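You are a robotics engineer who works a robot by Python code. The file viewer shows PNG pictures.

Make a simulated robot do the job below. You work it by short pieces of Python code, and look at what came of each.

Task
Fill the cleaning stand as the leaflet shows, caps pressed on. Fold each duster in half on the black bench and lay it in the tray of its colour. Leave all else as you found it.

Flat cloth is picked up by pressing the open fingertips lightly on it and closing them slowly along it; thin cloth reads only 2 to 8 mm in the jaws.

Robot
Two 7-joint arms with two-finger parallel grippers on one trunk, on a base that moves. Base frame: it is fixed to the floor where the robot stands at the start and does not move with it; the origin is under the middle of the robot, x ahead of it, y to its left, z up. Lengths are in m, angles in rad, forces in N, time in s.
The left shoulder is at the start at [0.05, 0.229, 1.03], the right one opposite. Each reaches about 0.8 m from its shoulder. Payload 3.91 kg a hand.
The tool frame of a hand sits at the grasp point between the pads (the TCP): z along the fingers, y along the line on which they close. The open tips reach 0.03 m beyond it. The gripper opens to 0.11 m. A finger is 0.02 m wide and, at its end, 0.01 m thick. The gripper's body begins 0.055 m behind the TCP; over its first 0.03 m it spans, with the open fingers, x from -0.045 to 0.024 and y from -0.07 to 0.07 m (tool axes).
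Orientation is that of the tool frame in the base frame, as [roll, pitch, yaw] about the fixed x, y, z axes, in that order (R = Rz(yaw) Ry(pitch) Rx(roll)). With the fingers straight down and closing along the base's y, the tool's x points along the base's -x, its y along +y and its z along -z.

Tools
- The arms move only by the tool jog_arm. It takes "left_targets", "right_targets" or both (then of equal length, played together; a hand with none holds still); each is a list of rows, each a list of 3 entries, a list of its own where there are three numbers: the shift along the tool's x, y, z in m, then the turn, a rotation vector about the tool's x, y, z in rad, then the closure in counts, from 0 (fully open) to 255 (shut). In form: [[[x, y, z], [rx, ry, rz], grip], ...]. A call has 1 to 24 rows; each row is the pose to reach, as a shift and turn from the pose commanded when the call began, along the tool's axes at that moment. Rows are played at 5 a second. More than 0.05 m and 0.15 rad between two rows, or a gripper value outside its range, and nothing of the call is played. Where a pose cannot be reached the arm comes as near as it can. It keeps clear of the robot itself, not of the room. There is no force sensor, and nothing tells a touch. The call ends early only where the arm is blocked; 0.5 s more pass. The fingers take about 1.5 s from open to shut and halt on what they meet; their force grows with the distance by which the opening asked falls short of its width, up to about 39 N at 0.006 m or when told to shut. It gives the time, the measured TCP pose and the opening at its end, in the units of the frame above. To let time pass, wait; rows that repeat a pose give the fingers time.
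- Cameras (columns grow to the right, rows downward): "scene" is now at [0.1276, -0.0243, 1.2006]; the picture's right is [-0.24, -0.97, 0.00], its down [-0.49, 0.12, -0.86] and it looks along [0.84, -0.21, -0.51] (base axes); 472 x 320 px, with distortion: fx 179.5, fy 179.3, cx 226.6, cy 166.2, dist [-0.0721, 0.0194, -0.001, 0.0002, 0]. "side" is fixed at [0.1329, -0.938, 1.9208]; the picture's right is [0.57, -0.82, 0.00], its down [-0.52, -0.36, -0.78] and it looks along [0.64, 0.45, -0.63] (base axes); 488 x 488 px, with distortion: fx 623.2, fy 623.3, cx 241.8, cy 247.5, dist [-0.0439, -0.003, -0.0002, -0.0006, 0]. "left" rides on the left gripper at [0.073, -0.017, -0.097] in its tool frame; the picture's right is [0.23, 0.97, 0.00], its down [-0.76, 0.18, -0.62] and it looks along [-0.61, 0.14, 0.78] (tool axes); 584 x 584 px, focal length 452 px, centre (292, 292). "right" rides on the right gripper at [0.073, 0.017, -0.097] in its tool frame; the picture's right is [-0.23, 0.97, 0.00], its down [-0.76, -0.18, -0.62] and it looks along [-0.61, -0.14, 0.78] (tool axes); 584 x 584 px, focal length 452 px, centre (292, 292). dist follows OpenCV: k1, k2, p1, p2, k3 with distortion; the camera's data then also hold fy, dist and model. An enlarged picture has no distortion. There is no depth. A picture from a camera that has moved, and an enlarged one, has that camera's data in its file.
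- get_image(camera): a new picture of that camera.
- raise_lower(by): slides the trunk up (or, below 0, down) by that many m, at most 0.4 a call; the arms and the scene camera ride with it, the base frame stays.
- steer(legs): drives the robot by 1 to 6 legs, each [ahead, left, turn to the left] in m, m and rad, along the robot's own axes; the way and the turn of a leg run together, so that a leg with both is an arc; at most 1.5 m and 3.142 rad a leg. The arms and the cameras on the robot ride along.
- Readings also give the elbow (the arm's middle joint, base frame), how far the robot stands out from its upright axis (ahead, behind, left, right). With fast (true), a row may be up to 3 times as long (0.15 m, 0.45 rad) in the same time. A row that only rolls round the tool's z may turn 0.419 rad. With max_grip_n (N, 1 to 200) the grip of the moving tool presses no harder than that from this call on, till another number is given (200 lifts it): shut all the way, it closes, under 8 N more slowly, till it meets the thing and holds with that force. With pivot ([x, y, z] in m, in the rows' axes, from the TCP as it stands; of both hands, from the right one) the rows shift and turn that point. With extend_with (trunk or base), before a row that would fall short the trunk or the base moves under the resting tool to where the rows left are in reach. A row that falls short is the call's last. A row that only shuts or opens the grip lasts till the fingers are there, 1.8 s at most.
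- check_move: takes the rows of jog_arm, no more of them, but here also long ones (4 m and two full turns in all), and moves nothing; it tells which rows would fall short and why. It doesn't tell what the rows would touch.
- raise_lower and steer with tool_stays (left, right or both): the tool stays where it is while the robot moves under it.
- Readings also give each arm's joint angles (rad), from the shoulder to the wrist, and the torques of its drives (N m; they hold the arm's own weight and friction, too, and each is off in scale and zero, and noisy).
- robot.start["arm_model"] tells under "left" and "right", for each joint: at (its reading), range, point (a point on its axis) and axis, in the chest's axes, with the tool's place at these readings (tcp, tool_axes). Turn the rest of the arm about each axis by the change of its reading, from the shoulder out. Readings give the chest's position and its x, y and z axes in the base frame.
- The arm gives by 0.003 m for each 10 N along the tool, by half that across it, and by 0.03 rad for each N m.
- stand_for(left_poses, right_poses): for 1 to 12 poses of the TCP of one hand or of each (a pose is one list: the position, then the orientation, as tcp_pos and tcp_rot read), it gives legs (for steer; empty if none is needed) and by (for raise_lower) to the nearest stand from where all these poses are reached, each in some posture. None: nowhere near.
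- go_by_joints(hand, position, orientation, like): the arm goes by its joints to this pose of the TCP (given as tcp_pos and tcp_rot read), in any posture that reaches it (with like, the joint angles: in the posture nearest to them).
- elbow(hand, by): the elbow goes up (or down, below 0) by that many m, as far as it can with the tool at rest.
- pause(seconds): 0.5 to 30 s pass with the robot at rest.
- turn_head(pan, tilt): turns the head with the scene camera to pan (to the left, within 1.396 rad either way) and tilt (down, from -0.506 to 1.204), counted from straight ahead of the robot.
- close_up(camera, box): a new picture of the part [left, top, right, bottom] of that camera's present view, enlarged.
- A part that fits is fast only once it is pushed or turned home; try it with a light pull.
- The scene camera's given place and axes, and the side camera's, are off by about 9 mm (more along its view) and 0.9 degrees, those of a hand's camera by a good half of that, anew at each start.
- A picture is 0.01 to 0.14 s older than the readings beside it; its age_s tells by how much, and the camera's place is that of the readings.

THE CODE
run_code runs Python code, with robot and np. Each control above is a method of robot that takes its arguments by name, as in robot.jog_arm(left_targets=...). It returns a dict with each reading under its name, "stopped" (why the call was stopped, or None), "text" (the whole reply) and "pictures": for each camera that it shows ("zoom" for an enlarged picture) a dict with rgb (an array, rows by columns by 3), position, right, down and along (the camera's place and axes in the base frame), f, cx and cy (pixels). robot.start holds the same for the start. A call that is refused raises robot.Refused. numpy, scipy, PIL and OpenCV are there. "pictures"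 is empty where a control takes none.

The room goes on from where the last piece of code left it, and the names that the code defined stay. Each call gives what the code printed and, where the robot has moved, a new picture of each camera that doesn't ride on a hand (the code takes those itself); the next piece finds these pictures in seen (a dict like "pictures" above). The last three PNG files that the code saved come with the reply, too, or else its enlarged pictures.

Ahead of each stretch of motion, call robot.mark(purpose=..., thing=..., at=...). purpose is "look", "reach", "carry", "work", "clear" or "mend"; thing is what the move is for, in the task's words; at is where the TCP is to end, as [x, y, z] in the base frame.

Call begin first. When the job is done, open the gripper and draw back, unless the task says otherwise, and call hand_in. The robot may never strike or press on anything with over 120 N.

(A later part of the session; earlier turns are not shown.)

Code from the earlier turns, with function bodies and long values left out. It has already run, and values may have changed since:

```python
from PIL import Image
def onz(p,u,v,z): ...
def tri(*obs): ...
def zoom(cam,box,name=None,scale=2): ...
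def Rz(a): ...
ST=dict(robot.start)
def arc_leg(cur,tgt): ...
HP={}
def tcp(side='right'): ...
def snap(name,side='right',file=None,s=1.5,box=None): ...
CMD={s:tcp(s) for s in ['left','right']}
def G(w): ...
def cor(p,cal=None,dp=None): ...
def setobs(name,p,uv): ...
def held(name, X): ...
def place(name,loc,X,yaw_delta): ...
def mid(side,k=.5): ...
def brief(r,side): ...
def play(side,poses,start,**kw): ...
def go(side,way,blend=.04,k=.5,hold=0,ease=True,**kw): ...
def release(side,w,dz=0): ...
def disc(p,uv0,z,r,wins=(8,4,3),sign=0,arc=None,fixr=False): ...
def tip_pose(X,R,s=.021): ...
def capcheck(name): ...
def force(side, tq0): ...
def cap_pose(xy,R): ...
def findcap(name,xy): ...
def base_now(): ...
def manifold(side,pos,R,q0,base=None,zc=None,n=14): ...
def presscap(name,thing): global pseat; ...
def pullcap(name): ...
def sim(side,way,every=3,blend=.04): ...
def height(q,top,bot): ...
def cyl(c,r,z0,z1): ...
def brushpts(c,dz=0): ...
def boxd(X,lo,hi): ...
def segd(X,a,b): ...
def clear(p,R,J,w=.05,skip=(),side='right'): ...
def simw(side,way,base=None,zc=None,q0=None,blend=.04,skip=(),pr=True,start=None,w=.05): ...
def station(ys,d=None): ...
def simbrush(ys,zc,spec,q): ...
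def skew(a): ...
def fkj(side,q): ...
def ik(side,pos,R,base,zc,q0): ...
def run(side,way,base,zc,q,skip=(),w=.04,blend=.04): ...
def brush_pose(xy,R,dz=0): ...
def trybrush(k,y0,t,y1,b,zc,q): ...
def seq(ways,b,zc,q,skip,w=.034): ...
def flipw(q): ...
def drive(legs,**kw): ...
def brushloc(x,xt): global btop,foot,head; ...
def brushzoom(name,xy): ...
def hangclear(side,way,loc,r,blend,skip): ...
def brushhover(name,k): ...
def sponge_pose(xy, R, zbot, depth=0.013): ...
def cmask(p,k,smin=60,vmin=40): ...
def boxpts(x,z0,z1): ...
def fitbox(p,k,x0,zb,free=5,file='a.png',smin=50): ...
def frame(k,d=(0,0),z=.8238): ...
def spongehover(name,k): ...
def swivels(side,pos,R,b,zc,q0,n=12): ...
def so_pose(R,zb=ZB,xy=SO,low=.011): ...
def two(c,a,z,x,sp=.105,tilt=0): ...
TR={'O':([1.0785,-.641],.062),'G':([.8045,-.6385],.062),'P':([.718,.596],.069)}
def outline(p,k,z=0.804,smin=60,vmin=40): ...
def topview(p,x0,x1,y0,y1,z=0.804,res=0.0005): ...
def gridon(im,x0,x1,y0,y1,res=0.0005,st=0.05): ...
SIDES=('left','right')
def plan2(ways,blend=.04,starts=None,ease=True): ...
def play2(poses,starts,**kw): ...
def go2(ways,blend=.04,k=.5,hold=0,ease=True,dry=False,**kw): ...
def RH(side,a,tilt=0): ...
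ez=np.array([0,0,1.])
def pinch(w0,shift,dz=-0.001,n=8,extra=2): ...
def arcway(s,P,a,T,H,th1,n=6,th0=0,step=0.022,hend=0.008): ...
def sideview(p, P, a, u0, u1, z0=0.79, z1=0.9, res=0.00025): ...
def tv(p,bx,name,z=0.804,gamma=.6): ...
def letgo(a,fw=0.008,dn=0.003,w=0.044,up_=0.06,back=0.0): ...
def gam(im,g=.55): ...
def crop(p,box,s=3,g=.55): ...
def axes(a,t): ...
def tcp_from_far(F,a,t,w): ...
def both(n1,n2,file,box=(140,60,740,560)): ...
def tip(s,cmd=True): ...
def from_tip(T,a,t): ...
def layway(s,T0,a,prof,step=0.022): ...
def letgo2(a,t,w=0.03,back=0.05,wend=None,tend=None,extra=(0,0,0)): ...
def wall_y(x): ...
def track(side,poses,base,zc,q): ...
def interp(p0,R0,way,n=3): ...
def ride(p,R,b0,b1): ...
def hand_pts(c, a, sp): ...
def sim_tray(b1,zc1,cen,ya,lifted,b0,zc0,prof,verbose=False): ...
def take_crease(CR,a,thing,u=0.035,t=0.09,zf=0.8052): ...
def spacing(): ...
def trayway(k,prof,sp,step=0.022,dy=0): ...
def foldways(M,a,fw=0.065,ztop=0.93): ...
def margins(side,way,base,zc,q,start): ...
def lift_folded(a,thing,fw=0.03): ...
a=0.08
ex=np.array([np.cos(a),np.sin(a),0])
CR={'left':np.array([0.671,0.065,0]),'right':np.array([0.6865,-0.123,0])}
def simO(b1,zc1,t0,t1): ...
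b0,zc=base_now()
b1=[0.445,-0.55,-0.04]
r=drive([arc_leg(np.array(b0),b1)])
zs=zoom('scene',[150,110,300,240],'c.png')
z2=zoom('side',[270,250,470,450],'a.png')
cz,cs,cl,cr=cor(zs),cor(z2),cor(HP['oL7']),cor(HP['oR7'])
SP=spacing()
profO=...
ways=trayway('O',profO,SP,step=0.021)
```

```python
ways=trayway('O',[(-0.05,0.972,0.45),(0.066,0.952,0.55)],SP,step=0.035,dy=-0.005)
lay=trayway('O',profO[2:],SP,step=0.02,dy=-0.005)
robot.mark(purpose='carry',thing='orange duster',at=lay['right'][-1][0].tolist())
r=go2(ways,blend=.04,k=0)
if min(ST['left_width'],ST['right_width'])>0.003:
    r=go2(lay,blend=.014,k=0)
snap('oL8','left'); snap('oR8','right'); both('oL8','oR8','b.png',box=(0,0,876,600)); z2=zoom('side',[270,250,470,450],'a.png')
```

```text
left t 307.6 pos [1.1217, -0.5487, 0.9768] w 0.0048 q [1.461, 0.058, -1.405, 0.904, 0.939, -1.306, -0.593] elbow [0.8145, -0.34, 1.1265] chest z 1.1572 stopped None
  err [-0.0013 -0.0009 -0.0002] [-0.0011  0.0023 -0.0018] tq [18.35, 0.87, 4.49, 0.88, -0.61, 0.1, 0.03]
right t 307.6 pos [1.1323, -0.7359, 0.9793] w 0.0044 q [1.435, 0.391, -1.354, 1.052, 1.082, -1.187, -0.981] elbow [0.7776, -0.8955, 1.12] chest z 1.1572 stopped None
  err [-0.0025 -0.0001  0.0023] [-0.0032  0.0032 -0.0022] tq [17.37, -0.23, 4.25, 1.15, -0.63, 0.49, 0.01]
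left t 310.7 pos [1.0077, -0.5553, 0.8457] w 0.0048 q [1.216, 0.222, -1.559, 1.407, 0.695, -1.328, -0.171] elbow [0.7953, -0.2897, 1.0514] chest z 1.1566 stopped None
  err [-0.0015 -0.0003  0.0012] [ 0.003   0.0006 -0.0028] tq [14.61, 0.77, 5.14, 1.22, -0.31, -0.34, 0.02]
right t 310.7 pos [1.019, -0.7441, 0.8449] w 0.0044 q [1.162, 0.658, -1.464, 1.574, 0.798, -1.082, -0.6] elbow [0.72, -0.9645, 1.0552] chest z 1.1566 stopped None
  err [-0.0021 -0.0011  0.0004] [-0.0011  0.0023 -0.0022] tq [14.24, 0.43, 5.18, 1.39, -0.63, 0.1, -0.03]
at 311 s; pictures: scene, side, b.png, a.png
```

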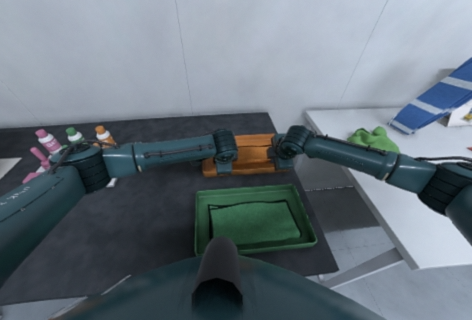

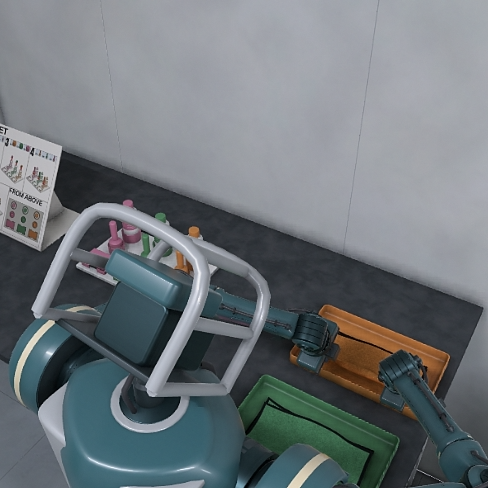

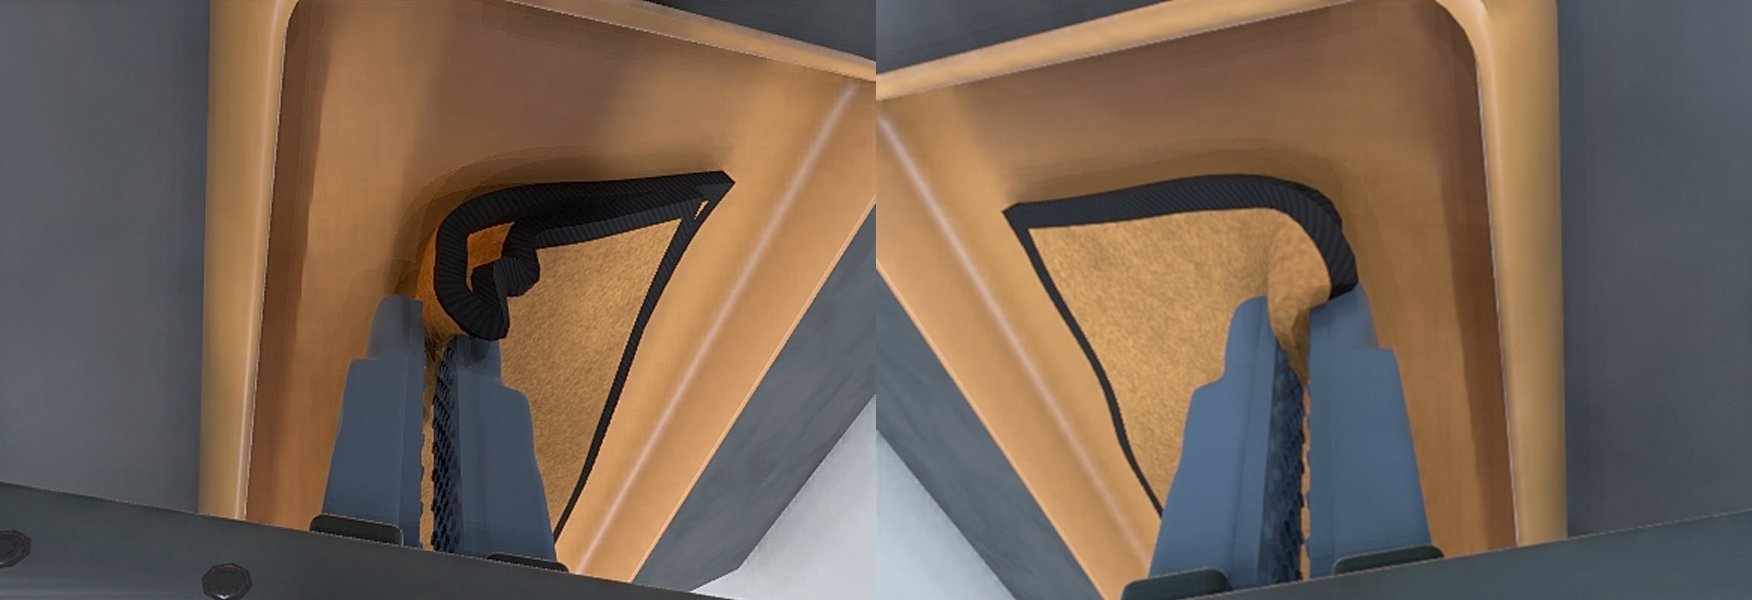

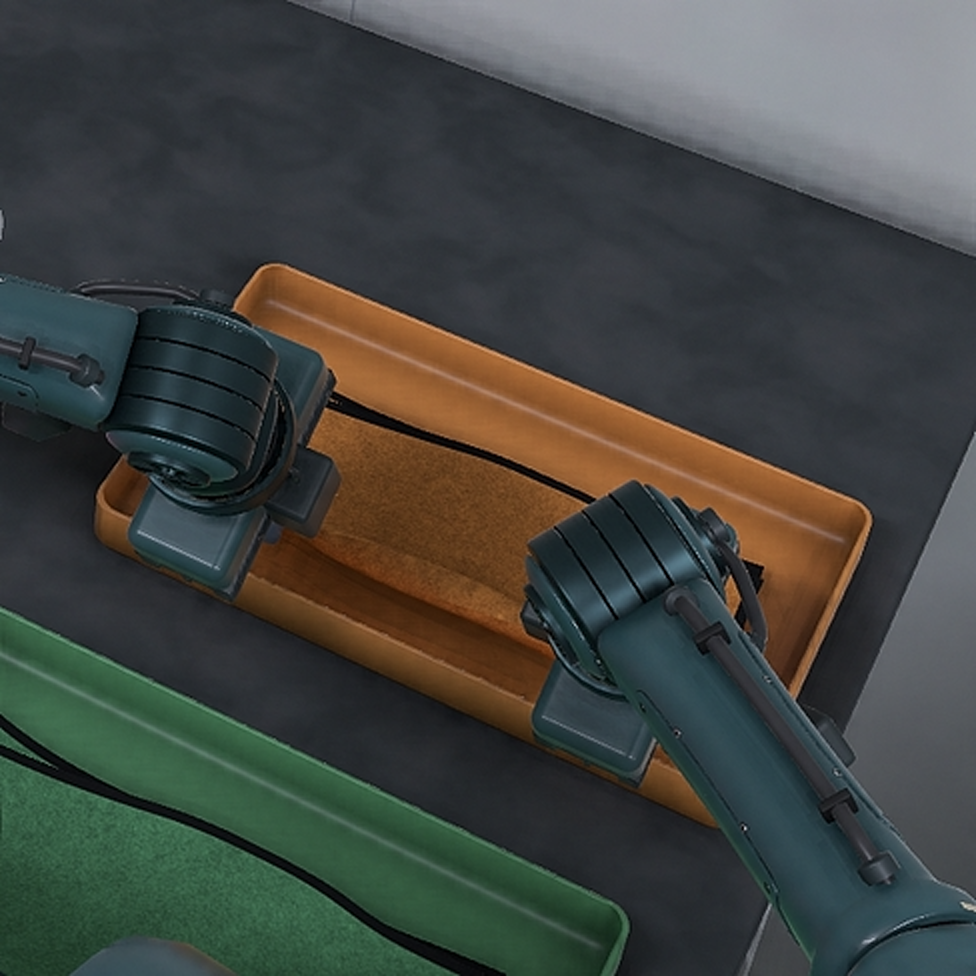

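```python
ya=TR['O'][1]
robot.mark(purpose='clear',thing='orange duster',at=(CMD['right'][0]+ez*0.06-0.015*ex).tolist())
r=letgo2(ya,0.55,w=0.03,back=0.052,wend=0.05,tend=0.5,extra=(0,0,0.01))
snap('oL9','left'); snap('oR9','right'); both('oL9','oR9','b.png',box=(0,0,876,600))
bx=(0.95,1.19,-0.81,-0.46)
im=np.vstack([tv(HP['oL9'],bx,None,z=0.810),tv(HP['oR9'],bx,None,z=0.810)]); Image.fromarray(im).save('a.png')
```

```text
left t 312.9 pos [0.991, -0.5567, 0.9049] w 0.0499 q [1.295, 0.25, -1.482, 1.527, 0.806, -1.48, -0.188] elbow [0.8007, -0.2772, 1.0734] chest z 1.1565 stopped None
  err [-0.0018 -0.0007 -0.0005] [ 0.0033 -0.0054 -0.0018] tq [15.14, -1.52, 6.14, 1.42, -0.36, 0.03, 0.0]
right t 312.9 pos [1.0045, -0.7449, 0.9068] w 0.0504 q [1.257, 0.707, -1.405, 1.691, 0.93, -1.241, -0.628] elbow [0.7182, -0.9752, 1.079] chest z 1.1565 stopped None
  err [-0.0003 -0.0009  0.0013] [ 0.0023 -0.0045 -0.0042] tq [14.4, -1.19, 5.39, 1.5, -0.38, 0.28, -0.01]
at 313 s; pictures: scene, side, b.png, a.png
```

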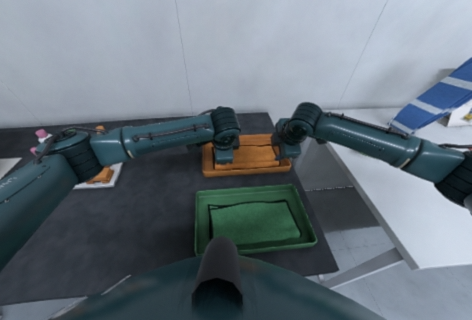

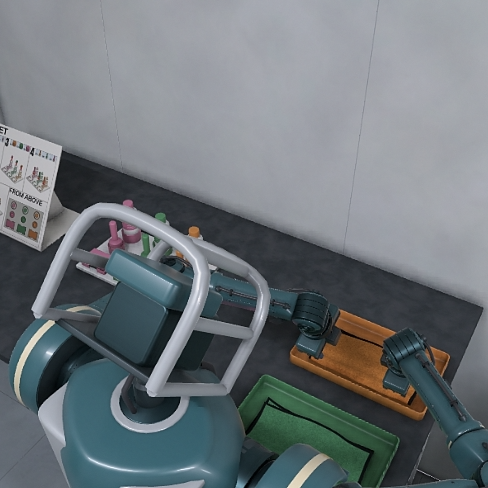

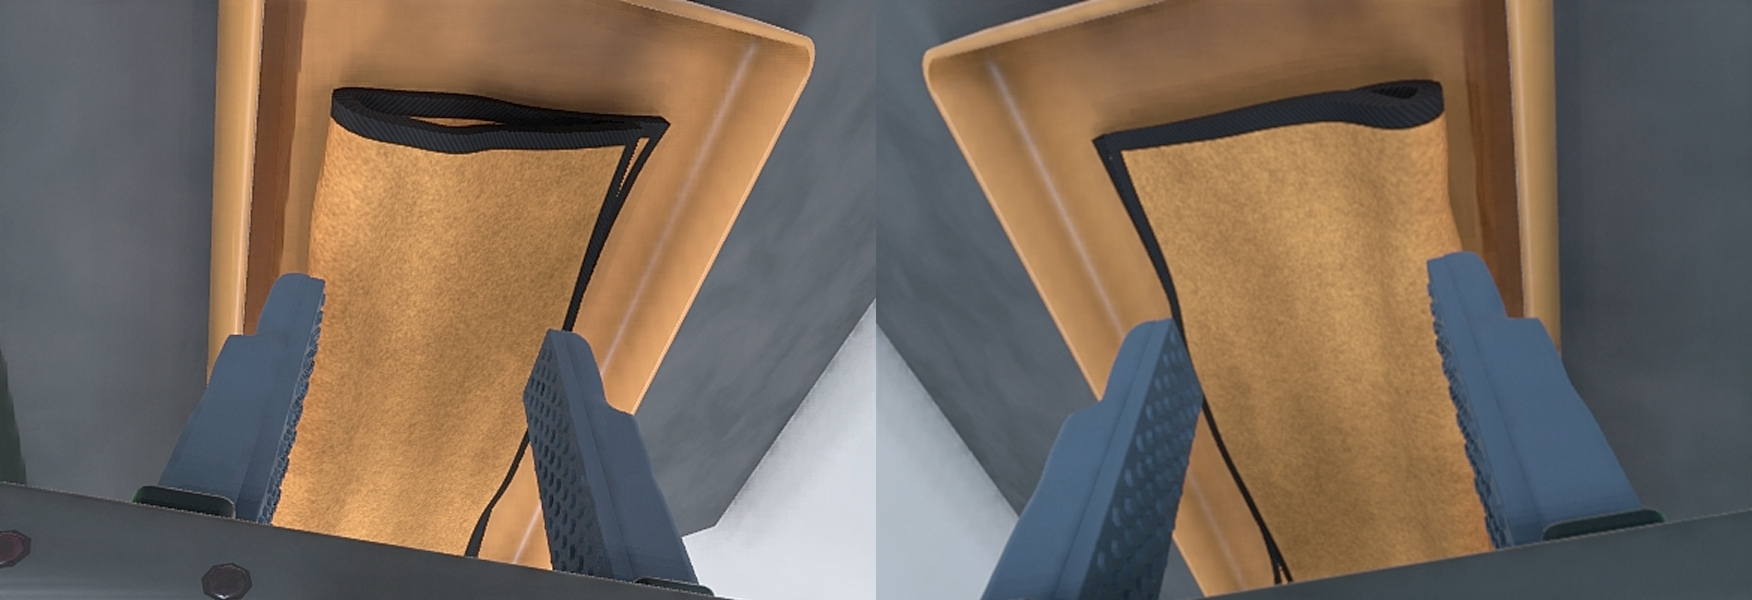

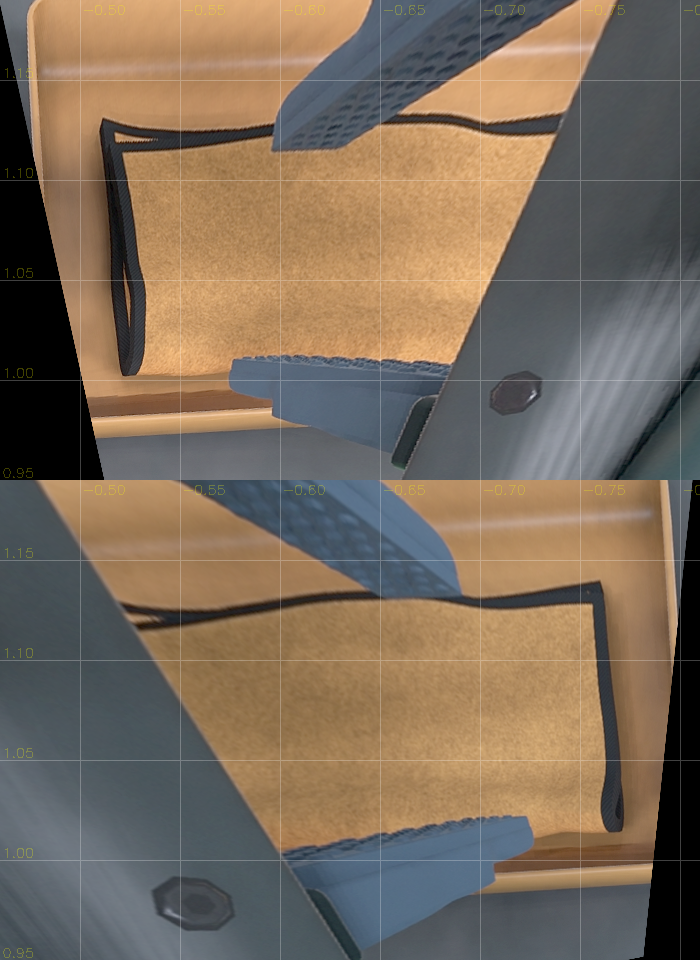

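```python
b0,zc=base_now(); h=b0[2]; ways={}
for s,sg in (('left',1),('right',-1)):
    p=np.r_[b0[:2],0]+Rz(h)@np.array([0.40,sg*0.15,1.05]); ways[s]=[(p,RH(s,h,0.35),0,0.036)]
    print(s,margins(s,ways[s],b0,zc,np.array(ST[s+'_joint angles']),tcp(s))[1])
robot.mark(purpose='clear',thing='orange duster',at=ways['right'][-1][0].tolist())
r=go2(ways,k=0)
zoom('side',[65,180,245,330],'a.png'); zoom('scene',[0,105,190,235],'b.png'); zoom('scene',[170,115,340,270],'c.png')
```

```text
left {'err': 0.0001, 'mg': 0.2, 'j': 5, 'wall': 0.967, 'elz': 1.08, 'wr': 0.37}
right {'err': 0.0002, 'mg': 0.22, 'j': 5, 'wall': 1.536, 'elz': 1.09, 'wr': 0.37}
left t 315.0 pos [0.8503, -0.4183, 1.0489] w 0.1099 q [1.499, 0.791, -1.241, 2.243, 1.349, -1.766, -0.192] elbow [0.7439, -0.1261, 1.1496] chest z 1.1616 stopped None
  err [-0.0016 -0.0002 -0.0011] [-0.0001 -0.0026 -0.001 ] tq [11.04, -0.31, 5.37, -0.06, -0.32, 0.05, 0.04]
right t 315.0 pos [0.8411, -0.717, 1.0518] w 0.11 q [1.492, 0.78, -1.227, 2.238, 1.349, -1.782, -0.185] elbow [0.7133, -0.9979, 1.1497] chest z 1.1616 stopped None
  err [0.0002 0.0009 0.0018] [-0.0012 -0.0045 -0.0054] tq [11.11, -1.67, 4.16, -0.36, -0.54, 0.23, 0.01]
at 315 s; pictures: scene, side, a.png, b.png, c.png
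```

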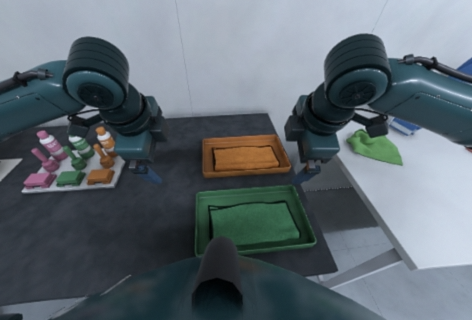

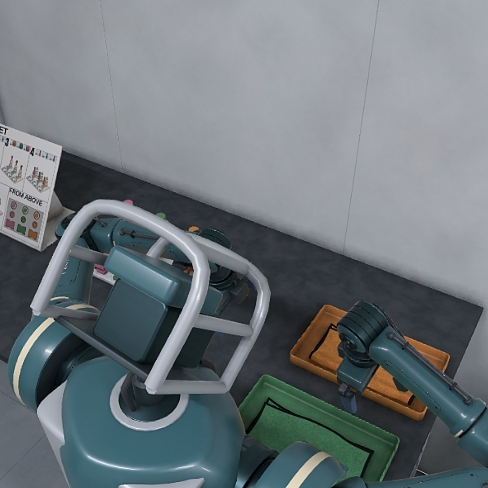

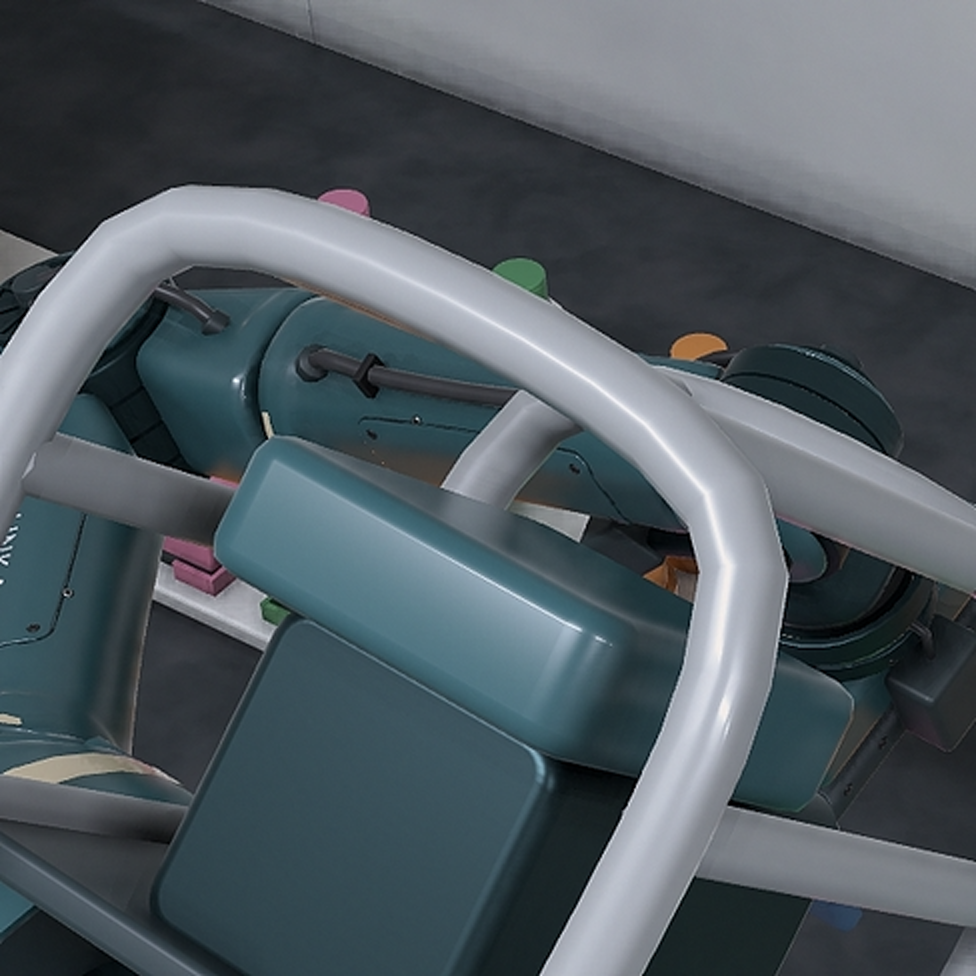

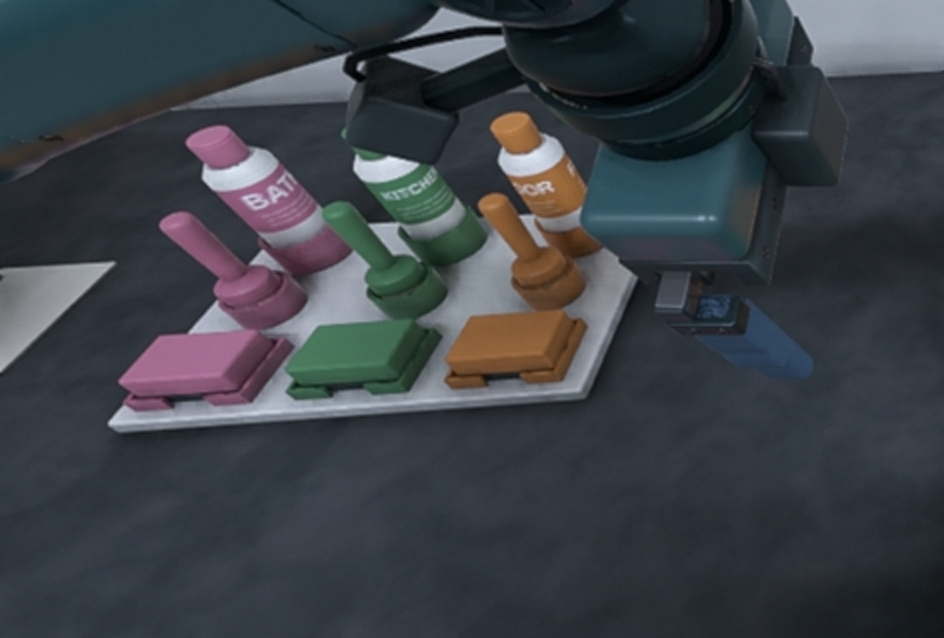

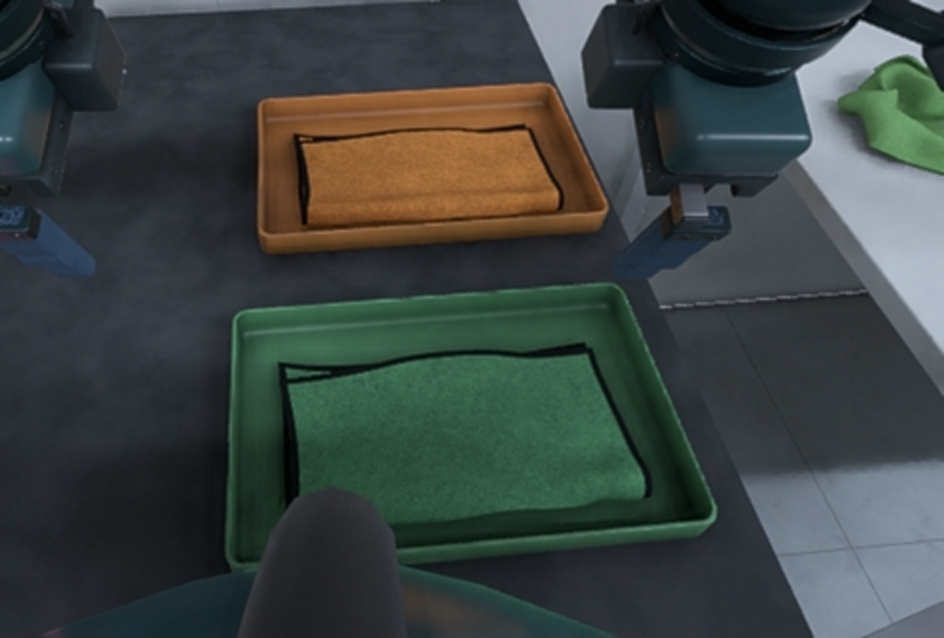

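Request:
hand_in()

```text
Handed in.
```

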